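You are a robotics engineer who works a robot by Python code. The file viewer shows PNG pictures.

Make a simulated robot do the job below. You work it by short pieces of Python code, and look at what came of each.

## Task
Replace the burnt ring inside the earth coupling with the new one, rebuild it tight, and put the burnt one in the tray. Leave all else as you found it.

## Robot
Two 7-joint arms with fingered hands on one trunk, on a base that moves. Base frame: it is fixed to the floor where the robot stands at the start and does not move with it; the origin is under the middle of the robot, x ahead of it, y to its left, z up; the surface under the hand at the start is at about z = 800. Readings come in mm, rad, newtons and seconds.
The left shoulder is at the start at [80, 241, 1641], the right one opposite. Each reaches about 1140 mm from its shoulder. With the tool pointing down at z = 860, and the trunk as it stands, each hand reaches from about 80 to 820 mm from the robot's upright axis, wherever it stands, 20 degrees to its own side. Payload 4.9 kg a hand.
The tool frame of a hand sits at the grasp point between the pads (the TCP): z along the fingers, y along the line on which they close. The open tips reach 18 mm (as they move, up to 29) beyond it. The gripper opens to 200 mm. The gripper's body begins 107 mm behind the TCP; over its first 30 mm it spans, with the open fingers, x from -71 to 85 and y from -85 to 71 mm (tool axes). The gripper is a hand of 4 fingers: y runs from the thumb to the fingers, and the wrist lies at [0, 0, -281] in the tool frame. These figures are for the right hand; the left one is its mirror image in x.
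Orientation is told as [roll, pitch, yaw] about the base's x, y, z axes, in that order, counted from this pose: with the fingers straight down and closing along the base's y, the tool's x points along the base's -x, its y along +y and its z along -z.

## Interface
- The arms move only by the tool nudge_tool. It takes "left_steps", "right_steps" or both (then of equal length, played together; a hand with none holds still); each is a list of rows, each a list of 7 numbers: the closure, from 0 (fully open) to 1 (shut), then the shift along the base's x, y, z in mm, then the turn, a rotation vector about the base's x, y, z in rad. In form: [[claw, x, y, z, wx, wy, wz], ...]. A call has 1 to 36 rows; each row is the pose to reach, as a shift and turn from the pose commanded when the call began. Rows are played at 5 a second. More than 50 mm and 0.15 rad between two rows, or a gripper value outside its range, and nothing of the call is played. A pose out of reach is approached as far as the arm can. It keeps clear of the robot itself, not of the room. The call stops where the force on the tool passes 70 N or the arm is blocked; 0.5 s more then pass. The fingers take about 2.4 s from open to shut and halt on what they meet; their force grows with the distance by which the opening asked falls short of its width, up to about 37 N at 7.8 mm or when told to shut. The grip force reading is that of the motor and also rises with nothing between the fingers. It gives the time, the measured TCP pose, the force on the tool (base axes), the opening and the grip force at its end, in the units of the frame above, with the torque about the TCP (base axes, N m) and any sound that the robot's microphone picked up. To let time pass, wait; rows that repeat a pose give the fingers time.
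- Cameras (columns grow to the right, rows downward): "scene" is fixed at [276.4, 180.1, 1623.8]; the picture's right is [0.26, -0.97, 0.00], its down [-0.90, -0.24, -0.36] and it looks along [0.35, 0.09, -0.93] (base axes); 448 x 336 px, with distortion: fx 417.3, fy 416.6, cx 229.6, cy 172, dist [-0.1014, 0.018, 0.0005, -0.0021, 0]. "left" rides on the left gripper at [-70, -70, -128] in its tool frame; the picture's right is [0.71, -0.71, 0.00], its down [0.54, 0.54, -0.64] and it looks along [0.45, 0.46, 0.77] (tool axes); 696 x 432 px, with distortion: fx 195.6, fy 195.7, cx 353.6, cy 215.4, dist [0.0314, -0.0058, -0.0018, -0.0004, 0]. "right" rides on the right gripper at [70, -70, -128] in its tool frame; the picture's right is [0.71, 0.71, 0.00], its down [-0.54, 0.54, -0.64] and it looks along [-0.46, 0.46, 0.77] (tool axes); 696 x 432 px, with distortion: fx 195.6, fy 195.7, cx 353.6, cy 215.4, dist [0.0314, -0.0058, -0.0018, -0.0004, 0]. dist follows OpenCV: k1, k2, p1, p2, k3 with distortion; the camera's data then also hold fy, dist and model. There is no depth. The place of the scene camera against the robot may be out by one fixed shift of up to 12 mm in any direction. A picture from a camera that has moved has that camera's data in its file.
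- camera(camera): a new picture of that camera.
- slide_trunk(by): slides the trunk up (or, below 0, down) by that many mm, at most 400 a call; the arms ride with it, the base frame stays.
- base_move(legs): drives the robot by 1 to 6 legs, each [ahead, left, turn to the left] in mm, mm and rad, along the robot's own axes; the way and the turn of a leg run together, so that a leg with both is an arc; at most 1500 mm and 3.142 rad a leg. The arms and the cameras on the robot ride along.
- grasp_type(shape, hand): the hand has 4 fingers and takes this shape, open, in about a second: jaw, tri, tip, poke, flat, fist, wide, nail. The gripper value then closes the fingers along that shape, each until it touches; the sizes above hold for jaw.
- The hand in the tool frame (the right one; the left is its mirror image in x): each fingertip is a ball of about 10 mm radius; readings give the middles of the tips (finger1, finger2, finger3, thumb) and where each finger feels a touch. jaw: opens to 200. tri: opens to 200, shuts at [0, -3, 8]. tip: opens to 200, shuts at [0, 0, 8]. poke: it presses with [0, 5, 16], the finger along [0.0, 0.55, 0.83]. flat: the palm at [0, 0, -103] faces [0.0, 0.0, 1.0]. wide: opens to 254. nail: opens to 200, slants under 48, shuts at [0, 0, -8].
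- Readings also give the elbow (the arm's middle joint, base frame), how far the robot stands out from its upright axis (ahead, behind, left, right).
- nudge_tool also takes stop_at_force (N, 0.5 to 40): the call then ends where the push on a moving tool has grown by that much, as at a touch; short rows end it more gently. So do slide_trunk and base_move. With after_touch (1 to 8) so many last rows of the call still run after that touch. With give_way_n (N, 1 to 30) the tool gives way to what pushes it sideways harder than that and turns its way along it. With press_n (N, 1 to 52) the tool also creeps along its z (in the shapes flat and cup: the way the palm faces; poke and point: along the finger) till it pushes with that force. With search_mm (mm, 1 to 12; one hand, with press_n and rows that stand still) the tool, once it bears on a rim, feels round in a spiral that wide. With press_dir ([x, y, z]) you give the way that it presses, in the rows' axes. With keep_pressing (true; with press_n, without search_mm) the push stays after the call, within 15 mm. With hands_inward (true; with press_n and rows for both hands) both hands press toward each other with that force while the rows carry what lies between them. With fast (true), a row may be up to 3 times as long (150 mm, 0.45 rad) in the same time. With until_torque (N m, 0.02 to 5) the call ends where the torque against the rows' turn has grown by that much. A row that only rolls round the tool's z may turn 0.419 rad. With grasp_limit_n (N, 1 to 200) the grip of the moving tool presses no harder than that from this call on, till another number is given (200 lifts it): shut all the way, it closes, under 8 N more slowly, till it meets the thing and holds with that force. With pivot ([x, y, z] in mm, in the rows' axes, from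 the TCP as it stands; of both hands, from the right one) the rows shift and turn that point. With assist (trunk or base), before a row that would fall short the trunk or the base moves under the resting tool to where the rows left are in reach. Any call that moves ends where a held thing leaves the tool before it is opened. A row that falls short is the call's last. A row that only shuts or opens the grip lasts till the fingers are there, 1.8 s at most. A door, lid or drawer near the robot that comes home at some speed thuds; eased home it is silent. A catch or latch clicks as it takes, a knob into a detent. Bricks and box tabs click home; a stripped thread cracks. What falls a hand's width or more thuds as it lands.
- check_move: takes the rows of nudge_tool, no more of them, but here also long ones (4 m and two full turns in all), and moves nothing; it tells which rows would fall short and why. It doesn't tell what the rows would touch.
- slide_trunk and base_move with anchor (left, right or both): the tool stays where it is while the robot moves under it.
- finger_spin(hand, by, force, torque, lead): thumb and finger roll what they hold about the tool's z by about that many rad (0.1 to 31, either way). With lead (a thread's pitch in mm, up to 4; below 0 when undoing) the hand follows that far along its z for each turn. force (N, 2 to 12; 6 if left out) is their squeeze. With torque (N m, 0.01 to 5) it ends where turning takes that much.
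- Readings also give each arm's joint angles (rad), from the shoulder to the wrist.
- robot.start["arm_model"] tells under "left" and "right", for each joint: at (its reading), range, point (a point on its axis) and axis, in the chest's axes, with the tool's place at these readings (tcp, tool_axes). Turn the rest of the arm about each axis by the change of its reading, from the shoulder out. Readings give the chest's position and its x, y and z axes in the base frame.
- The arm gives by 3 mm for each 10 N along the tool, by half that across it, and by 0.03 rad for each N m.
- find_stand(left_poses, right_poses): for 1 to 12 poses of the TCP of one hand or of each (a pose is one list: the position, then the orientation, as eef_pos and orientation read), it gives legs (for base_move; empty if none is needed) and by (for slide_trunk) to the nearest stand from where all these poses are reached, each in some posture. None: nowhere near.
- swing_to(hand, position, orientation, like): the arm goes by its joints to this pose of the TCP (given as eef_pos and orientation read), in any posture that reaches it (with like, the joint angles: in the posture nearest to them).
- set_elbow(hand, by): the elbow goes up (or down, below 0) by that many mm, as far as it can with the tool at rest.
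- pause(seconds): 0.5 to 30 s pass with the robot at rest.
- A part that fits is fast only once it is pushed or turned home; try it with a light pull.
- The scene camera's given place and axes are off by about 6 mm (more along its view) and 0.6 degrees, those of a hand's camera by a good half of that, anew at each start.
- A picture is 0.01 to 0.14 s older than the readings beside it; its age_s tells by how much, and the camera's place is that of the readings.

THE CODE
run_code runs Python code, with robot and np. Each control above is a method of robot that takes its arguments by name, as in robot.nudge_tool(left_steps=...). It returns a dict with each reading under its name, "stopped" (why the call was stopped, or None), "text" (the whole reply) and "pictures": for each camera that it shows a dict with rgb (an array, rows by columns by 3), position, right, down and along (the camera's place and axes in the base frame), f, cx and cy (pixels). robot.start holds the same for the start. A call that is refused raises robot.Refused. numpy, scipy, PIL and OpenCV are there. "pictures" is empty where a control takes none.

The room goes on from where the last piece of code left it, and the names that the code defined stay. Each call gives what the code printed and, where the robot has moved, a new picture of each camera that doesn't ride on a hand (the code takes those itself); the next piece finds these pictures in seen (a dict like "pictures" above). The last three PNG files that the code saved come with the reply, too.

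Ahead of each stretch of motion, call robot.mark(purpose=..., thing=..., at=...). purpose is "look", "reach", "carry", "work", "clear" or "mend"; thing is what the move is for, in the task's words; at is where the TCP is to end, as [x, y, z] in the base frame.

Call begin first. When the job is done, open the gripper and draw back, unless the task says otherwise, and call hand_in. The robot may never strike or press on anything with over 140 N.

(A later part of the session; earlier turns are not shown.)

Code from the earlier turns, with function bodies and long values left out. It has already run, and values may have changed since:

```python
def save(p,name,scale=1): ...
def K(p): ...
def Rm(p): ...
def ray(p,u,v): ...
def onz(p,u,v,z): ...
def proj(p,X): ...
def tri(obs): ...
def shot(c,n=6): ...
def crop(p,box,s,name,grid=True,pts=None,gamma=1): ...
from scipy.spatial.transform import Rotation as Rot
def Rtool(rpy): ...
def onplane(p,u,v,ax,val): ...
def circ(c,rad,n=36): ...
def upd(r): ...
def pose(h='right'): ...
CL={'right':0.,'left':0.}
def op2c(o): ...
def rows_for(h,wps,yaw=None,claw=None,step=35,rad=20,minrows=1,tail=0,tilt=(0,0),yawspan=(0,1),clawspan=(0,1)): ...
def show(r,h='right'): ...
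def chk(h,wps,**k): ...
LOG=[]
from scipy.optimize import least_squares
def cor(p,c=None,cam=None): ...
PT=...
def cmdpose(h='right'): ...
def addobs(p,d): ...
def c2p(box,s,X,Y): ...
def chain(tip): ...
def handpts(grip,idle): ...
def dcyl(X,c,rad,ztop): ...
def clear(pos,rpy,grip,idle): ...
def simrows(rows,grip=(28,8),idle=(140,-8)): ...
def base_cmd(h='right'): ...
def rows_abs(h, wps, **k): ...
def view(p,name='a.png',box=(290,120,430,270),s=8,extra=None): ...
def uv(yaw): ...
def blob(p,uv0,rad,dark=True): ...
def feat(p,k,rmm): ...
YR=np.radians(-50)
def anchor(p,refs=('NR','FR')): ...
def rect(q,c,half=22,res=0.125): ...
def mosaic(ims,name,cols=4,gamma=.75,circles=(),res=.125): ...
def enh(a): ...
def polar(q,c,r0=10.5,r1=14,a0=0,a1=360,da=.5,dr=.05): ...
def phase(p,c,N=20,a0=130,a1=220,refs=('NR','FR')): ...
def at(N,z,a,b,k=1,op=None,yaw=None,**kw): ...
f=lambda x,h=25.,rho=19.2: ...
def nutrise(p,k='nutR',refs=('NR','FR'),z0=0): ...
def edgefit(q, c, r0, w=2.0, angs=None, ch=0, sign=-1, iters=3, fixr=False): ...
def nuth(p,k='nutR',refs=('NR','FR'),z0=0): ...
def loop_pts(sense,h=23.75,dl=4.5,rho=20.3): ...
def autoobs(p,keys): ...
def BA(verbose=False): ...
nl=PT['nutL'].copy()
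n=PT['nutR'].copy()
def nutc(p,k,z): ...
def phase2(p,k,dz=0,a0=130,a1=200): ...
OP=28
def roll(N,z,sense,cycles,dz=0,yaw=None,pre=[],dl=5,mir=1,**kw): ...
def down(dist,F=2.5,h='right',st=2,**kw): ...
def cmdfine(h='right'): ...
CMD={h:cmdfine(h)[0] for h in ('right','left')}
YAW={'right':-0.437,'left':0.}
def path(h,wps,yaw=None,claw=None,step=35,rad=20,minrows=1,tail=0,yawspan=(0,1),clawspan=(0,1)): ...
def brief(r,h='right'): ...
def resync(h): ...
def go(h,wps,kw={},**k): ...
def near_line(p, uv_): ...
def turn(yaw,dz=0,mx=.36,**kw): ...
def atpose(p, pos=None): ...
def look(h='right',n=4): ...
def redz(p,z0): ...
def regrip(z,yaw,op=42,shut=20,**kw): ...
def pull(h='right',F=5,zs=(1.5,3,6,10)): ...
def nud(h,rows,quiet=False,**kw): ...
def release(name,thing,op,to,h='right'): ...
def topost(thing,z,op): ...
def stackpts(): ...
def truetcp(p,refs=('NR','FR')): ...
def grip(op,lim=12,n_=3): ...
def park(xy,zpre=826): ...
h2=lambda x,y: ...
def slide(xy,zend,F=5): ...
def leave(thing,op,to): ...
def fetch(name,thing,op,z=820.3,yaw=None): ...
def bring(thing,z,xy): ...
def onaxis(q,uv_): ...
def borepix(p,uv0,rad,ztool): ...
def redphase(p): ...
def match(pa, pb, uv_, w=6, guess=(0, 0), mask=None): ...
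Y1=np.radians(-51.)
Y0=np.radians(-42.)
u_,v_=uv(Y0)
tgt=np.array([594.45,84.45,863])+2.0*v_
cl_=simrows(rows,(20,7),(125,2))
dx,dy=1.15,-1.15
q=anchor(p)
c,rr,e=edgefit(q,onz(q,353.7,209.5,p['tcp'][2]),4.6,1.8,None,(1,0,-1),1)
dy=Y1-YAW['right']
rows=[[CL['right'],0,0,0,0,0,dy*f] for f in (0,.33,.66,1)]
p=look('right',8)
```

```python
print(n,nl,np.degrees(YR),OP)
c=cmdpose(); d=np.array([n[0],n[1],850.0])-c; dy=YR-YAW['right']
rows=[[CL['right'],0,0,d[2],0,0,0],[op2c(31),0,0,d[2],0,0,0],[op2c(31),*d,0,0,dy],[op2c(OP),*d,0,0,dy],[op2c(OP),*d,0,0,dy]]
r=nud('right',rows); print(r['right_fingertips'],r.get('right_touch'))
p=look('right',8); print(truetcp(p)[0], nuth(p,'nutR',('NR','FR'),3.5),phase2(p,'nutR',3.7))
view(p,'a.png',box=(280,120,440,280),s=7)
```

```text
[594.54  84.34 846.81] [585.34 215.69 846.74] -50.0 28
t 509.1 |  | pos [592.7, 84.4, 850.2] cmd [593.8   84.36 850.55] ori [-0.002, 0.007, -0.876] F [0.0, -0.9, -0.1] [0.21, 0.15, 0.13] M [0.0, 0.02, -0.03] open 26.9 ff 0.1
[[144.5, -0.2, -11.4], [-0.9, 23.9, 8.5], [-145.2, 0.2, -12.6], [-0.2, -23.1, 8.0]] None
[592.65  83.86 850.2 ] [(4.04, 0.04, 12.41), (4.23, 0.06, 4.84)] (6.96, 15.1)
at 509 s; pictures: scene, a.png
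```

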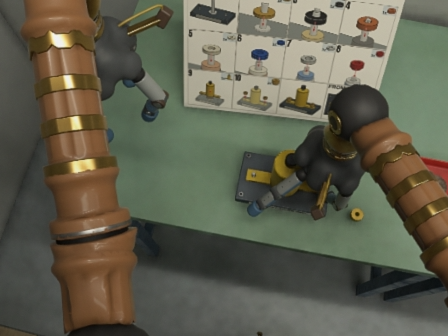

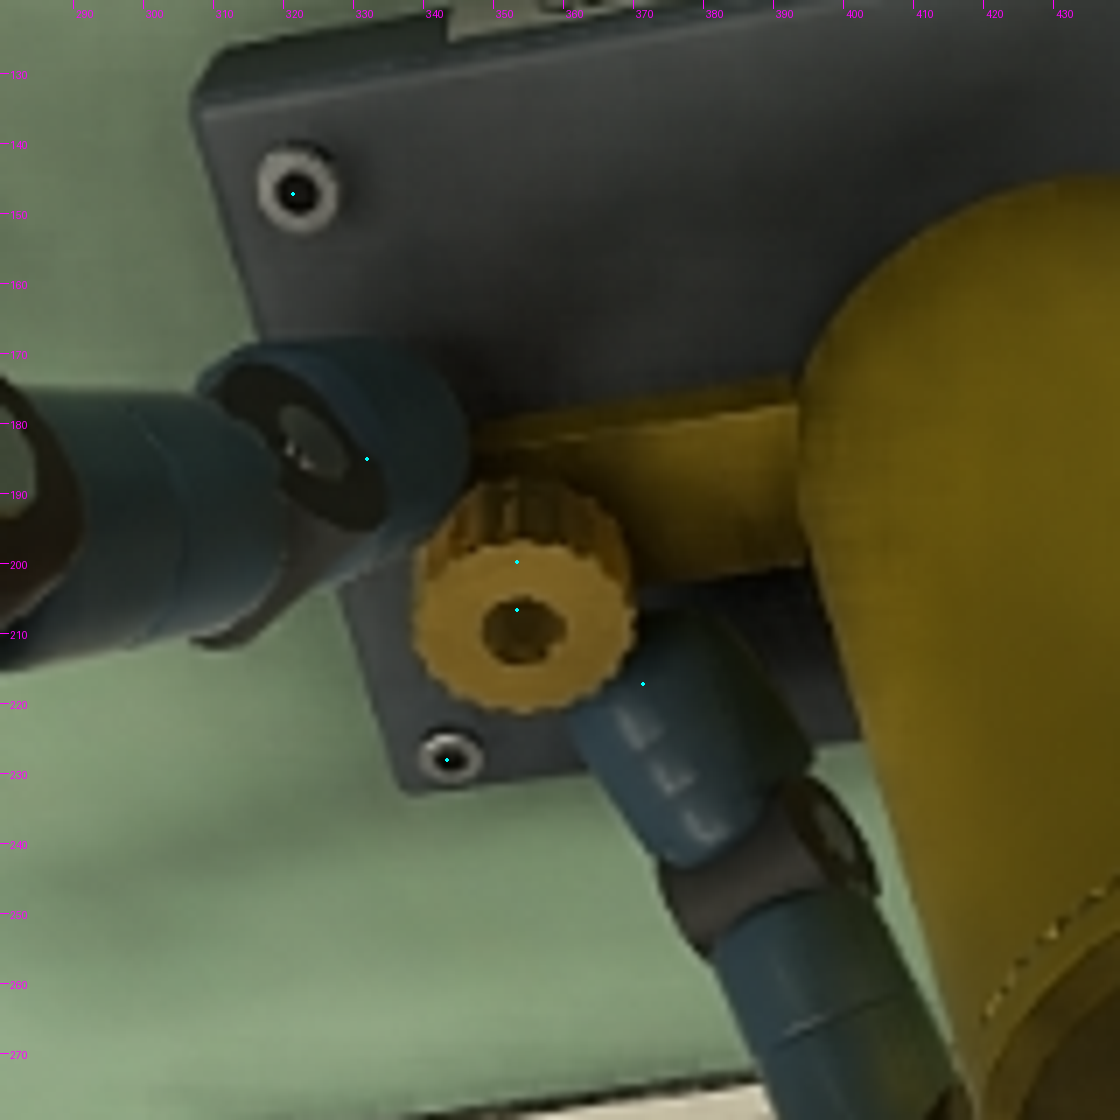

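```python
NR_=n+np.array([.5,.2,0])
def chk(k='nutR',z0=2,name='a.png'):
    refs=('NR','FR') if k=='nutR' else ('NL',)
    p=look('right',8); h=nuth(p,k,refs,z0); print('tcp',truetcp(p,refs)[0].round(2),'h',h,'phase',phase2(p,k,h[0][0])); view(p,name,box=(290,130,430,270),s=6); return p,h
r=roll(NR_,849.7,-1,3,pre=[(7.7,.5)])
p,h=chk('nutR',3)
```

```text
t 516.4 |  | pos [591.4, 89.9, 847.5] cmd [590.23  90.39 849.62] ori [0.004, 0.001, -0.875] F [-1.3, -0.2, 0.1]  M [0.01, -0.03, 0.0] open 27.4 ff 0.1
    touch [None, None, None, [-1.4, -13.0, 7.9]]
tcp [589.11  90.72 849.43] h [(5.51, 0.82, 12.68), (5.4, 0.6, 4.7)] phase (6.89, 13.5)
at 516 s; pictures: scene, a.png
```

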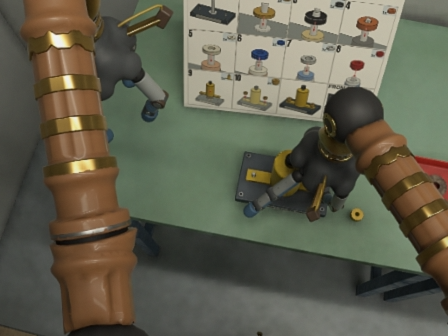

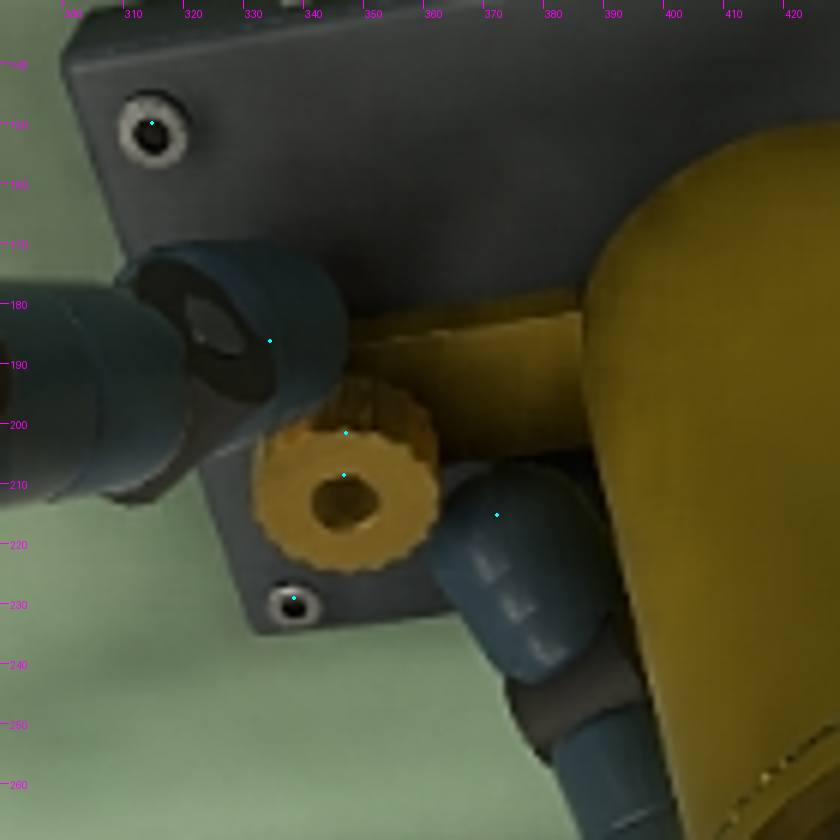

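```python
p=look('right',14); q=anchor(p)
def rings(q,k,hs):
    A=np.radians(np.arange(0,360,12)); X=[]
    for z,r_ in hs: X+= [[PT[k][0]+r_*np.cos(a),PT[k][1]+r_*np.sin(a),z] for a in A]
    return proj(q,np.array(X))
crop(p,(320,175,380,235),16,'a.png',pts=rings(q,'nutR',[(850.3,12.5),(850.3,4.6),(832.3,12.5)]),gamma=.6)
pp=LOG[-3]; crop(pp,(325,172,385,232),16,'b.png',pts=rings(anchor(pp),'nutR',[(850.3,12.5),(850.3,4.6),(832.3,12.5)]),gamma=.6)
print(q['position']-cor(p)['position'], nuth(p,'nutR',('NR','FR'),4))
```

```text
[-2.93  0.67  2.  ] [(5.55, 0.87, 12.68), (5.42, 0.62, 4.7)]
at 516 s; pictures: a.png, b.png
```

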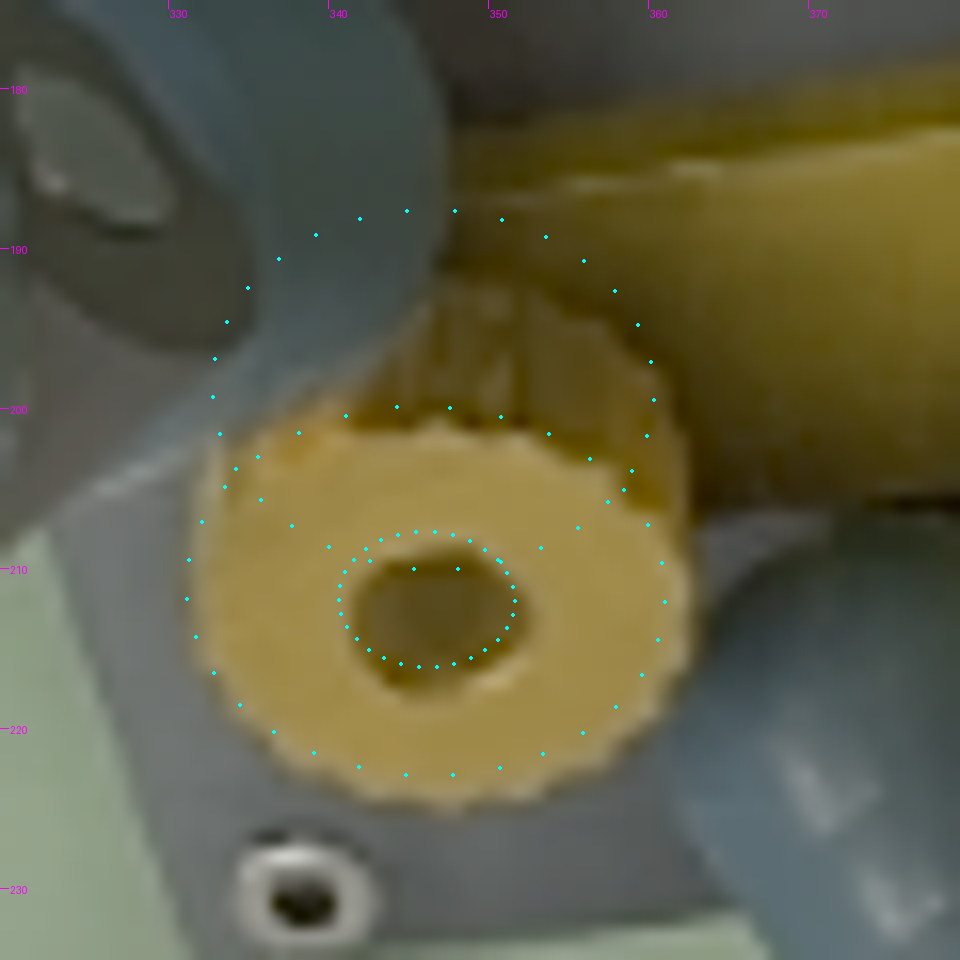

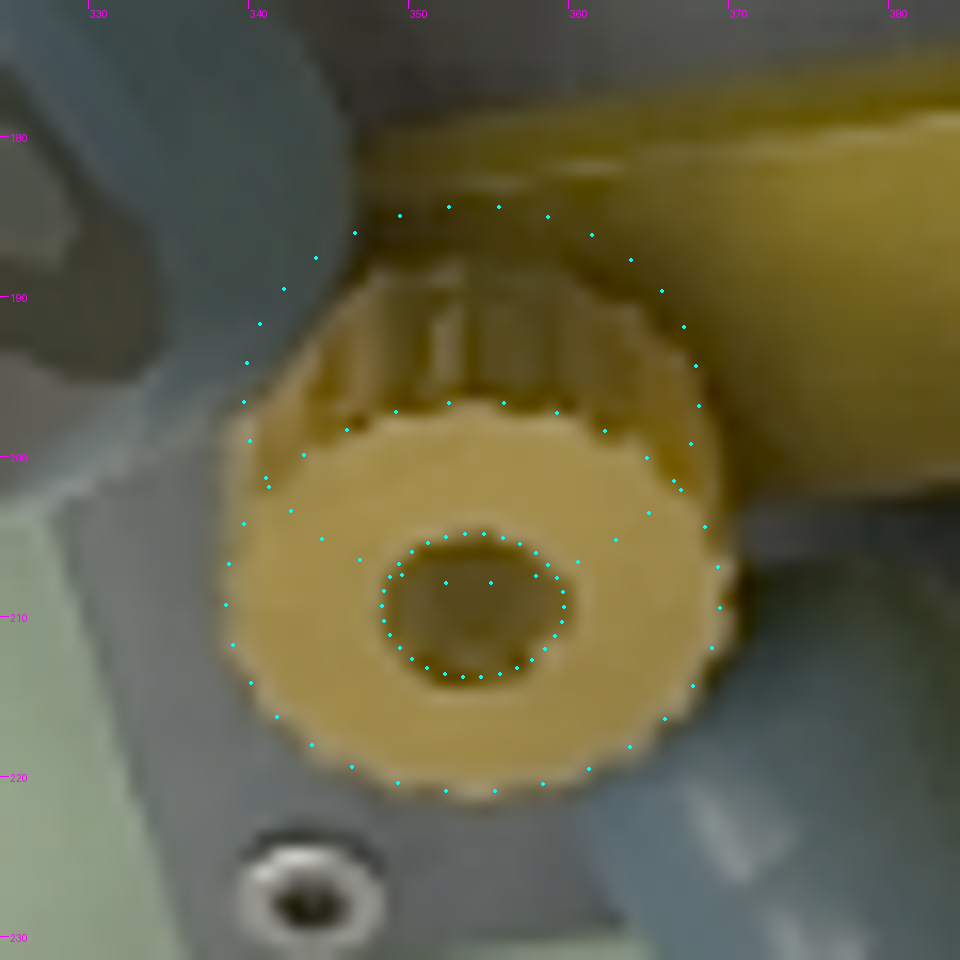

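```python
for pp in (LOG[-3],LOG[-1]):
    q=anchor(pp)
    print([ (s,feat(pp,s,3.6)[0].round(2),proj(q,PT[s])[0].round(2)) for s in ('NR','FR')], pp['tcp'],pp['ori'])
def anchor2(p,refs=('NR','FR'),sp=1.5,sr=.0015):
    q=cor(p); fs={}
    for s in refs:
        uv0=feat(p,s,3.6)[0]; c,rr,e=edgefit(q,onz(q,*uv0,PT[s][2]),2.3,1.2,None,(.33,.33,.33),1); fs[s]=proj(q,c)[0]
    def mk(x):
        q2=dict(q); Rv=Rot.from_rotvec(x[3:]).as_matrix(); q2['position']=p['tcp']+x[:3]+Rv@(q['position']-p['tcp']); q2['right'],q2['down'],q2['along']=Rm(q)@Rv.T; return q2
    s=least_squares(lambda x:np.concatenate([(proj(mk(x),PT[k])[0]-fs[k])/.12 for k in refs]+[x[:3]/sp,x[3:]/sr]),np.zeros(6),x_scale=[1,1,1,.003,.003,.003])
    return mk(s.x),p['tcp']+s.x[:3],fs
def nuth2(p,k='nutR',refs=('NR','FR'),z0=0,q=None):
    q=anchor2(p,refs)[0] if q is None else q; c0=PT[k]+[0,0,z0]; out=[]
    for r0,sg,an in [(12.3,-1,np.r_[-40:25:2,130:215:2,260:320:2]),(4.6,1,None)]:
        c,rr,e=edgefit(q,c0,r0,1.8,an,0,sg)
        d=c-q['position']; t=((PT[k]-q['position'])[:2]@d[:2])/(d[:2]@d[:2]); X=q['position']+t*d
        out.append((round(float(X[2]-PT[k][2]),2),round(float(np.cross(np.r_[d[:2],0]/np.linalg.norm(d[:2]),np.r_[(X-PT[k])[:2],0])[2]),2),round(float(rr*t),2)))
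    return out
for pp in LOG[-6:]:
    q,t,fs=anchor2(pp); print(t.round(2),{k:v.round(2) for k,v in fs.items()},nuth2(pp,z0=3.7))
crop(p,(295,130,405,245),9,'a.png',pts=np.r_[rings(anchor2(p)[0],'nutR',[(850.3,12.5),(850.3,4.6)]),proj(anchor2(p)[0],np.array([PT['NR'],PT['FR']]))],gamma=.6)
```

```text
[('NR', array([322.04, 147.16]), array([322.05, 147.16])), ('FR', array([343.99, 228.14]), array([343.97, 228.13]))] [592.7  84.4 850.2] [-0.    0.01 -0.88]
[('NR', array([314.83, 152.34]), array([314.76, 151.91])), ('FR', array([337.9 , 228.65]), array([338.02, 229.17]))] [591.4  89.9 847.5] [ 0.    0.   -0.88]
[593.96  84.88 850.75] {'NR': array([328.94, 142.96]), 'FR': array([337.4 , 226.63])} [(4.0, -0.05, 12.38), (3.84, -0.08, 4.78)]
[594.41  85.36 849.46] {'NR': array([321.34, 146.86]), 'FR': array([343.78, 227.87])} [(4.47, 0.13, 12.45), (4.66, 0.09, 4.89)]
[592.39  84.58 850.71] {'NR': array([321.18, 147.11]), 'FR': array([343.91, 227.6 ])} [(4.08, 0.07, 12.42), (4.08, -0.07, 4.81)]
[592.45  83.97 850.8 ] {'NR': array([322.01, 147.15]), 'FR': array([343.91, 227.86])} [(4.37, 0.13, 12.44), (4.56, 0.14, 4.85)]
[587.92  91.03 852.14] {'NR': array([314.83, 152.27]), 'FR': array([338.6 , 228.25])} [(6.6, 0.91, 12.81), (6.51, 0.71, 4.75)]
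[587.89  91.04 852.22] {'NR': array([314.84, 152.27]), 'FR': array([338.6 , 228.22])} [(6.64, 0.93, 12.81), (6.54, 0.73, 4.75)]
at 516 s; pictures: a.png
```

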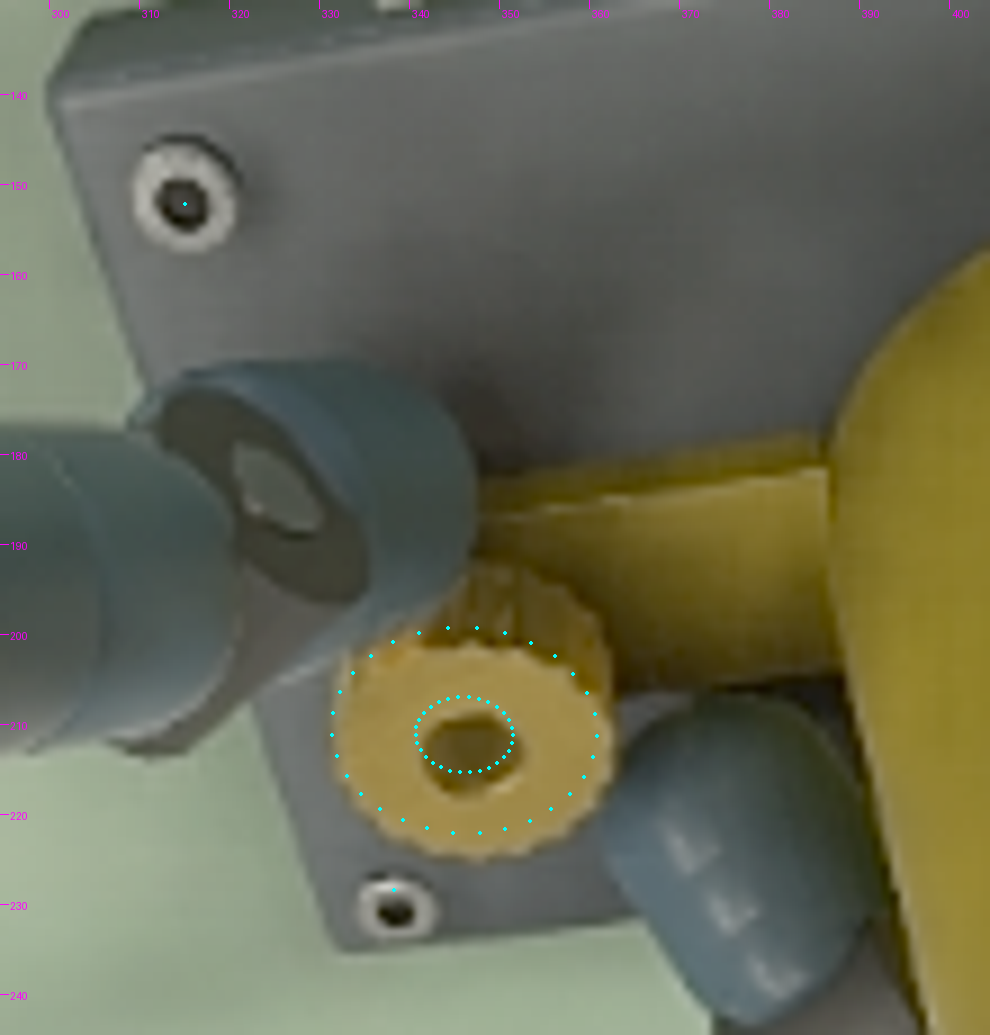

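```python
from scipy.ndimage import map_coordinates
def feat(p,k,rmm):
    q=cor(p); X=PT[k]; uv0=proj(q,X)[0]; rad=rmm*p['f']/((X-q['position'])@q['along'])
    g=p['rgb'].astype(float).mean(2); A=np.radians(np.arange(0,360,20))
    def ringpx(r_): return proj(q,np.c_[X[0]+r_*np.cos(A),X[1]+r_*np.sin(A),np.full(len(A),X[2])])
    Ri,Ro=ringpx(1.0),ringpx(3.7); best=(-1e9,0,0)
    for du in np.arange(-4,4.1,.5):
        for dv in np.arange(-4,4.1,.5):
            o=map_coordinates(g,[Ro[:,1]+dv,Ro[:,0]+du],order=1); i=map_coordinates(g,[Ri[:,1]+dv,Ri[:,0]+du],order=1)
            s=np.percentile(o,30)-i.mean()
            if s>best[0]: best=(s,du,dv)
    return blob(p,uv0+best[1:],rad),uv0
for pp in LOG[-6:]:
    q,t,fs=anchor2(pp); print(t.round(2),{k:v.round(2) for k,v in fs.items()},[feat(pp,s,3.6)[0].round(2) for s in ('NR','FR')],nuth2(pp,z0=3.7),nuth(pp,z0=3.7))
crop(p,(295,130,405,245),9,'a.png',pts=np.r_[rings(anchor2(p)[0],'nutR',[(850.3,12.5),(850.3,4.6)]),proj(anchor2(p)[0],np.array([PT['NR'],PT['FR']]))],gamma=.6)
```

```text
[593.96  84.88 850.75] {'NR': array([328.94, 142.96]), 'FR': array([337.4 , 226.63])} [array([329.06, 143.  ]), array([337.43, 226.91])] [(4.0, -0.05, 12.38), (3.84, -0.08, 4.78)] [(3.75, -0.07, 12.37), (3.6, -0.11, 4.78)]
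[594.42  85.35 849.44] {'NR': array([321.34, 146.86]), 'FR': array([343.78, 227.88])} [array([321.39, 146.82]), array([343.88, 228.16])] [(4.46, 0.12, 12.45), (4.65, 0.09, 4.89)] [(4.28, -0.01, 12.41), (4.47, -0.04, 4.87)]
[592.39  84.58 850.71] {'NR': array([321.18, 147.11]), 'FR': array([343.91, 227.6 ])} [array([321.22, 147.12]), array([343.94, 228.09])] [(4.08, 0.07, 12.42), (4.08, -0.07, 4.81)] [(3.61, -0.02, 12.38), (3.62, -0.15, 4.8)]
[592.45  83.97 850.81] {'NR': array([322.01, 147.15]), 'FR': array([343.91, 227.86])} [array([322.04, 147.16]), array([343.99, 228.14])] [(4.38, 0.13, 12.44), (4.56, 0.14, 4.85)] [(4.04, 0.04, 12.41), (4.23, 0.06, 4.84)]
[590.01  90.03 846.39] {'NR': array([314.84, 152.27]), 'FR': array([338.49, 230.78])} [array([314.83, 152.34]), array([338.6 , 231.19])] [(3.54, 0.24, 12.52), (3.44, 0.03, 4.65)] [(3.44, 0.14, 12.46), (3.35, -0.04, 4.63)]
[590.01  90.03 846.39] {'NR': array([314.84, 152.27]), 'FR': array([338.49, 230.78])} [array([314.83, 152.34]), array([338.6, 231.2])] [(3.54, 0.25, 12.51), (3.43, 0.03, 4.65)] [(3.43, 0.16, 12.46), (3.34, -0.04, 4.63)]
at 516 s; pictures: a.png
```

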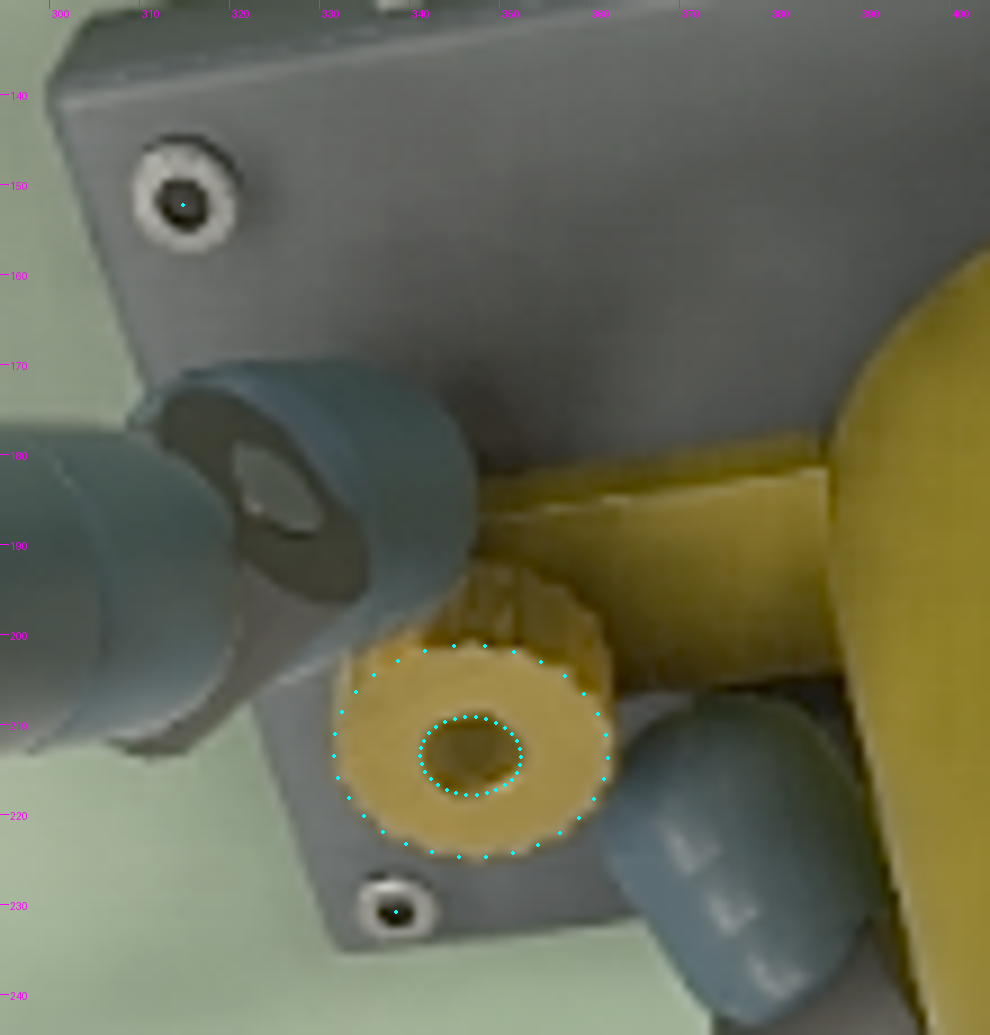

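```python
h=[(3.4,0,0)]
for i in range(4):
    r=roll(NR_,850.6,-1,3,quiet=True); print(r['t'],r['stopped'],r['right_eef_pos'],r['right_contact_force'],r['right_opening'],r.get('right_touch'))
    p,h=chk('nutR',h[0][0]-.6)
    if r['stopped'] or h[0][0]<0.9 or abs(h[0][1])>.7: break
```

```text
523.5 None [591.4, 91.8, 850.5] [-1.2, -0.8, -1.2] 26.9 [None, None, None, [-1.3, -13.3, 6.4]]
tcp [591.3   92.38 850.28] h [(2.69, -0.08, 12.46), (2.83, 0.0, 4.79)] phase (6.83, 11.3)
530.6 None [591.4, 92.0, 850.6] [-0.8, -0.6, -1.2] 26.9 [None, None, None, [-2.3, -13.3, 6.7]]
tcp [591.24  92.51 850.37] h [(2.04, 0.11, 12.48), (1.98, -0.06, 4.77)] phase (4.99, 15.5)
537.6 None [590.6, 91.7, 850.2] [-1.3, 0.4, -0.1] 28.1 [None, None, None, [-2.0, -12.8, 7.0]]
tcp [589.84  90.68 849.56] h [(0.79, -0.06, 12.49), (0.9, -0.01, 4.78)] phase (5.89, 19.0)
at 538 s; pictures: scene, a.png
```

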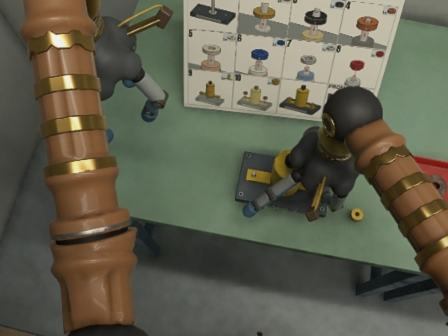

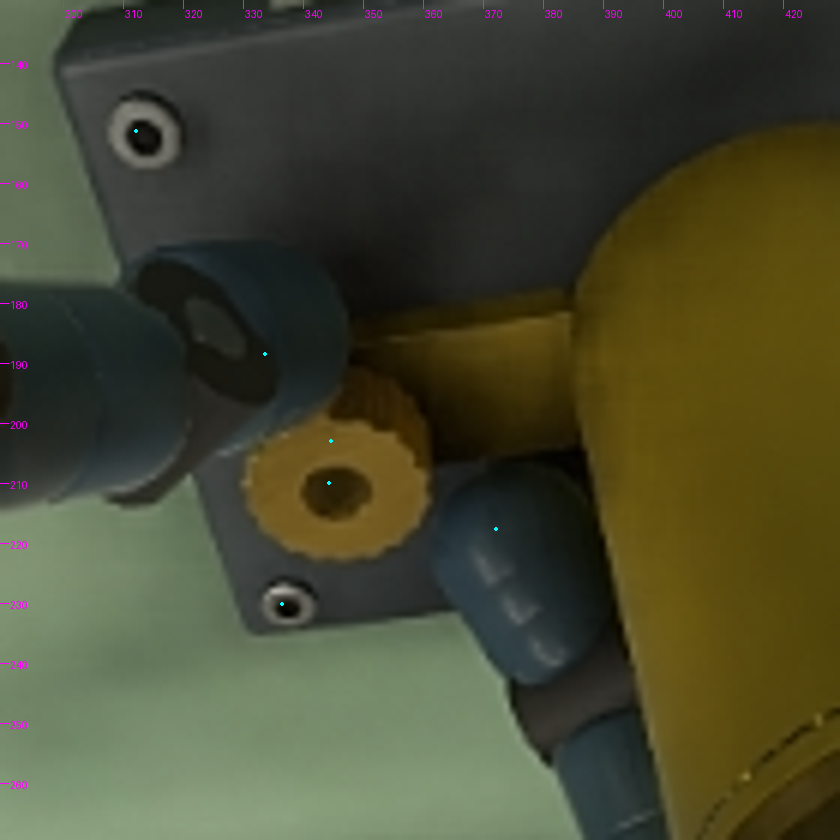

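```python
r=roll(NR_,849.8,-1,3,quiet=True); print(r['t'],r['stopped'],r['right_eef_pos'],r['right_contact_force'],r['right_opening'],r.get('right_touch'))
p,h=chk('nutR',0.2); print(nuth2(p,z0=.2))
```

```text
544.7 None [591.1, 91.4, 849.7] [-0.8, -0.6, -1.2] 26.8 [None, None, None, [-1.7, -13.1, 7.0]]
tcp [590.35  90.54 849.17] h [(0.22, 0.15, 12.45), (0.07, 0.01, 4.71)] phase (5.56, 3.7)
[(0.66, 0.25, 12.5), (0.51, 0.09, 4.73)]
at 545 s; pictures: scene, a.png
```

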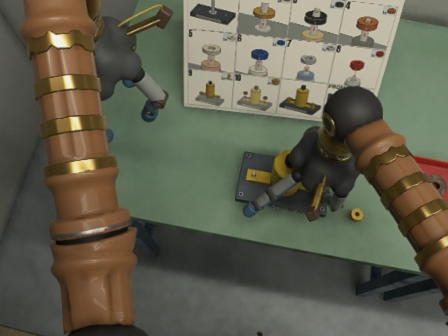

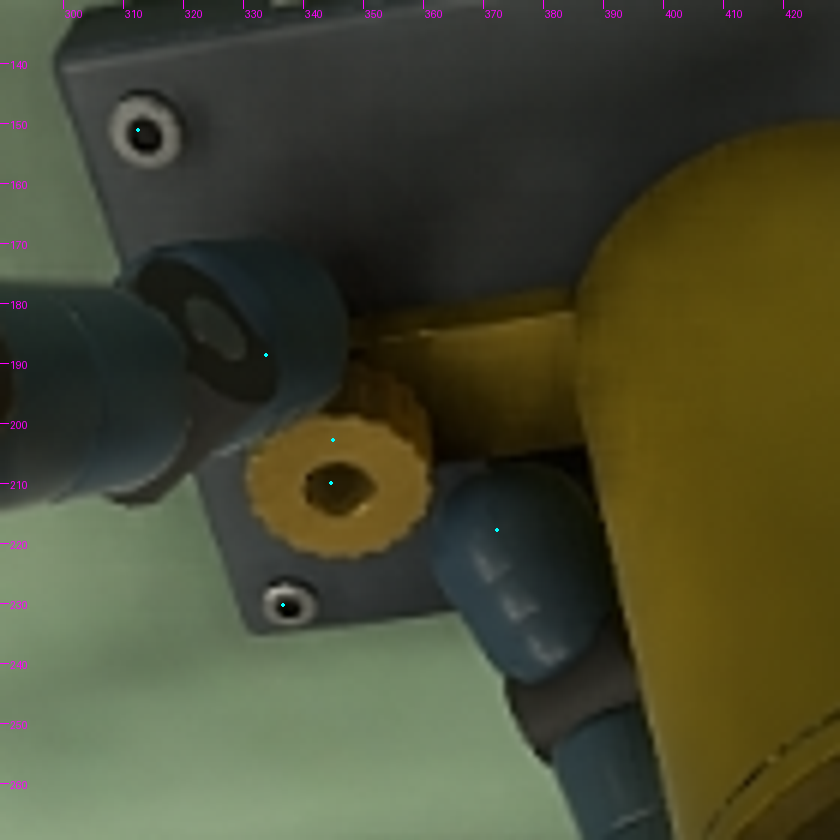

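```python
r=roll(NR_,849.8,-1,1,quiet=True); print(r['t'],r['stopped'],r['right_eef_pos'],r['right_contact_force'],r['right_moment'],r['right_opening'],r.get('right_touch'))
p,h=chk('nutR',0.0); print(nuth2(p,z0=0))
```

```text
547.4 None [589.8, 89.7, 850.7] [-0.1, 0.2, -0.4] [0.0, -0.03, -0.01] 27.5 None
tcp [589.9   89.5  850.16] h [(-0.46, 0.08, 12.4), (-0.42, -0.12, 4.68)] phase (6.62, 10.8)
[(-0.01, 0.09, 12.43), (0.03, -0.11, 4.69)]
at 547 s; pictures: scene, a.png
```

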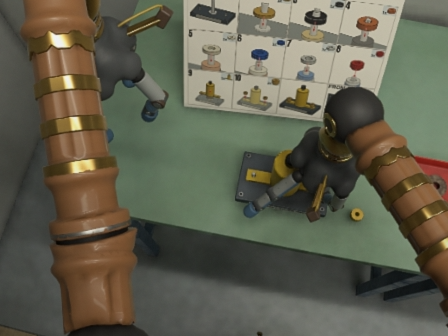

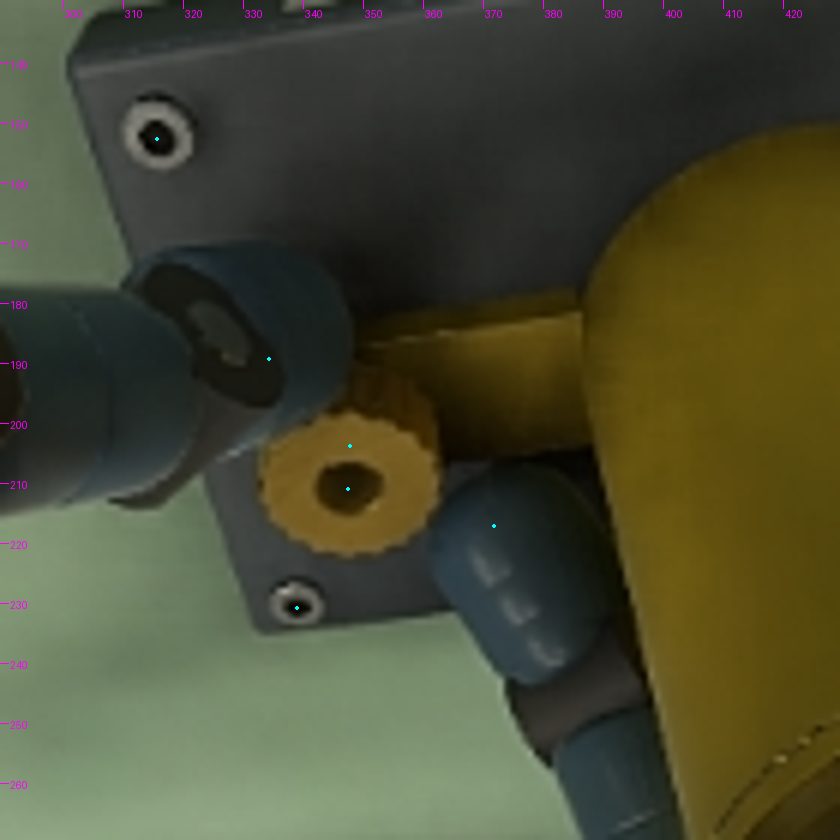

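```python
r=roll(NR_,849.8,-1,1,quiet=True); print(r['t'],r['stopped'],r['right_eef_pos'],r['right_contact_force'],r['right_moment'],r['right_opening'],r.get('right_touch'))
p,h=chk('nutR',-0.2); print(nuth2(p,z0=0))
```

```text
550.1 None [590.0, 90.8, 850.3] [-0.3, 0.9, -0.8] [0.02, 0.01, -0.03] 28.8 [None, None, None, [-3.3, -11.6, 6.2]]
tcp [589.99  90.95 849.65] h [(-0.42, -0.07, 12.26), (-0.78, -0.28, 4.67)] phase (5.81, 9.8)
[(0.08, 0.02, 12.3), (-0.28, -0.19, 4.68)]
at 550 s; pictures: scene, a.png
```

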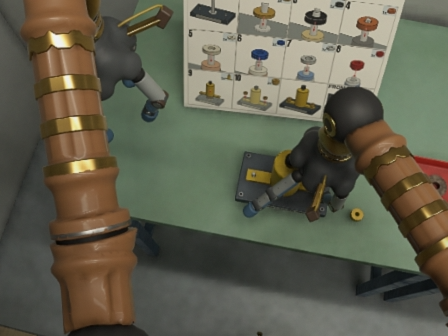

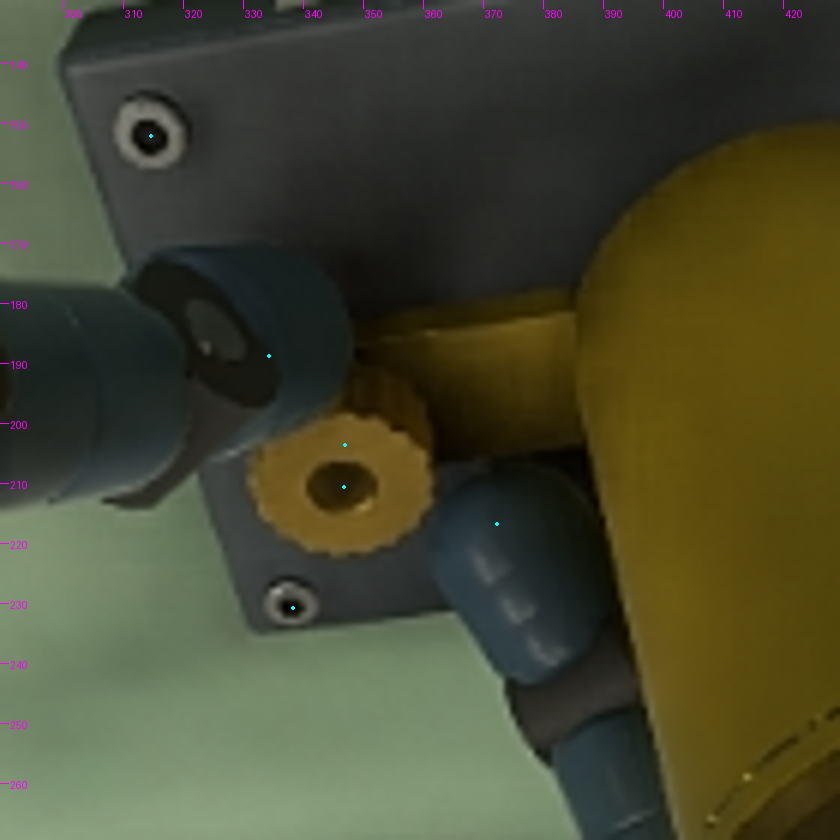

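```python
Y0=np.radians(-39.5)
c=cmdfine()[0]; d=np.array([594.6,84.4,848.8])-c; dy=Y0-YAW['right']
rows=[[op2c(32),*(d*.6),0,0,dy*.15],[op2c(32),*d,0,0,dy*.6],[op2c(32),*d,0,0,dy]]
print(simrows(rows,(26,8),(145,-12)))
CMD['right']=c; r=nud('right',rows)
r=grip(14,30); print(r['right_fingertips'])
p,h=chk('nutR',-0.2)
tp=np.array(r['right_fingertips'])
for y in (-40,-48,-50,-52): print(y,clear(p['tcp'],[0,0,np.radians(y)],(tp[1,1],tp[1,2]),(tp[0,0],tp[0,2])).round(1))
```

```text
[7.59 7.11 3.75]
t 551.0 |  | pos [594.4, 84.3, 848.0] cmd [594.6  84.4 848.8] ori [-0.002, 0.002, -0.697] F [-0.2, 0.3, 0.3]  M [0.02, -0.02, 0.0] open 31.6 ff 0.1
t 553.2 |  | pos [594.4, 84.2, 847.8] cmd [594.6  84.4 848.8] ori [-0.003, 0.0, -0.698] F [-0.3, -1.3, -2.0] [0.26, -0.34, 0.03] M [-0.05, 0.02, 0.06] open 21.6 ff 30.5
    touch [None, [-1.2, 13.0, 6.8], None, [1.2, -11.6, 7.1]]
[[115.2, 0.5, 6.0], [0.8, 19.5, 6.9], [-115.6, -0.1, 6.1], [-0.9, -17.8, 8.1]]
tcp [594.32  85.04 847.8 ] h [(-0.43, -0.13, 12.36), (-0.45, -0.19, 4.77)] phase (4.73, 10.2)
-40 [15.4  4.4 78.7 39.5]
-48 [ 6.8 10.6 81.6 37.8]
-50 [ 4.6 11.9 82.3 37.4]
-52 [ 2.6 13.3 82.9 36.9]
at 553 s; pictures: scene, a.png
```

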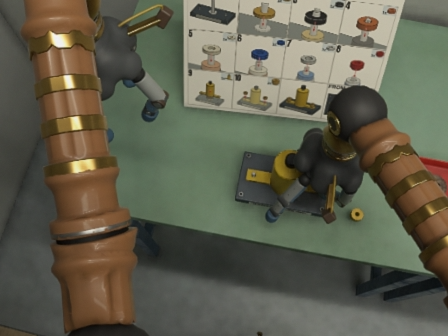

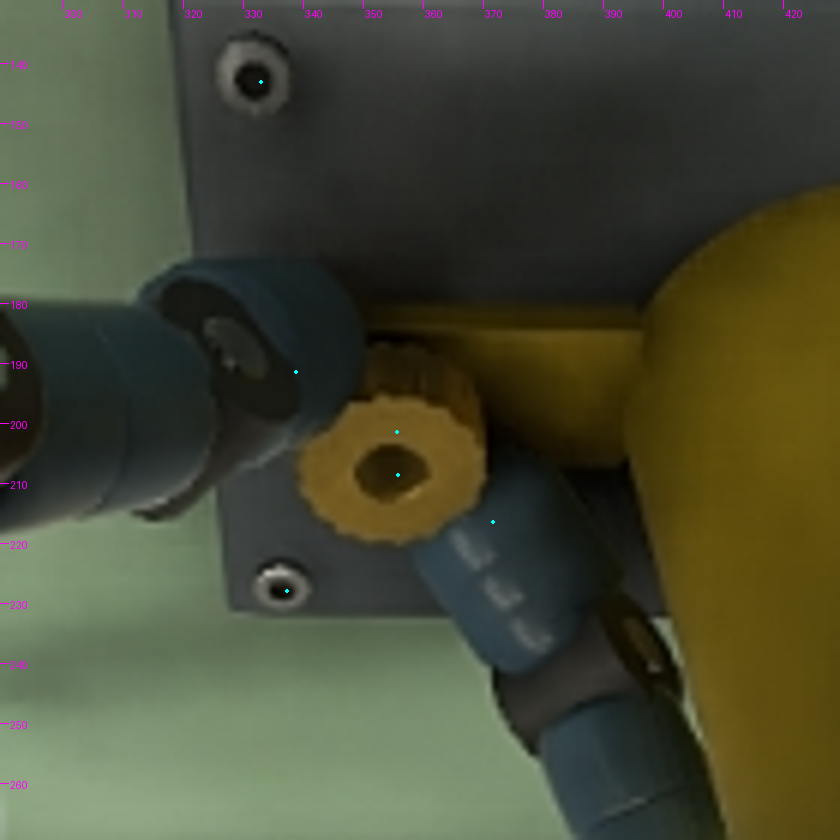

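```python
def stroke(y1,tq=.35):
    dy=y1-YAW['right']
    rows=[[CL['right'],0,0,0,0,0,dy*f] for f in (.25,.5,.75,1,1,1)]
    return nud('right',rows,until_torque=tq)
r=stroke(np.radians(-50.5)); print(r['right_fingertips'])
p,h=chk('nutR',-0.3)
```

```text
t 554.5 |  | pos [594.7, 83.9, 847.9] cmd [594.6  84.4 848.8] ori [-0.002, 0.003, -0.883] F [-1.0, -1.9, -2.9] [-0.23, -2.68, -2.84] M [-0.03, 0.0, 0.06] open 21.6 ff 29.6
    touch [None, [-0.2, 13.0, 6.2], None, [1.4, -11.6, 7.3]]
[[115.2, 0.5, 6.0], [1.3, 19.4, 7.1], [-115.6, -0.1, 6.1], [-0.9, -17.8, 8.1]]
tcp [593.79  83.36 847.93] h [(0.19, 0.13, 12.38), (0.14, 0.01, 4.76)] phase (6.51, 1.5)
at 555 s; pictures: scene, a.png
```

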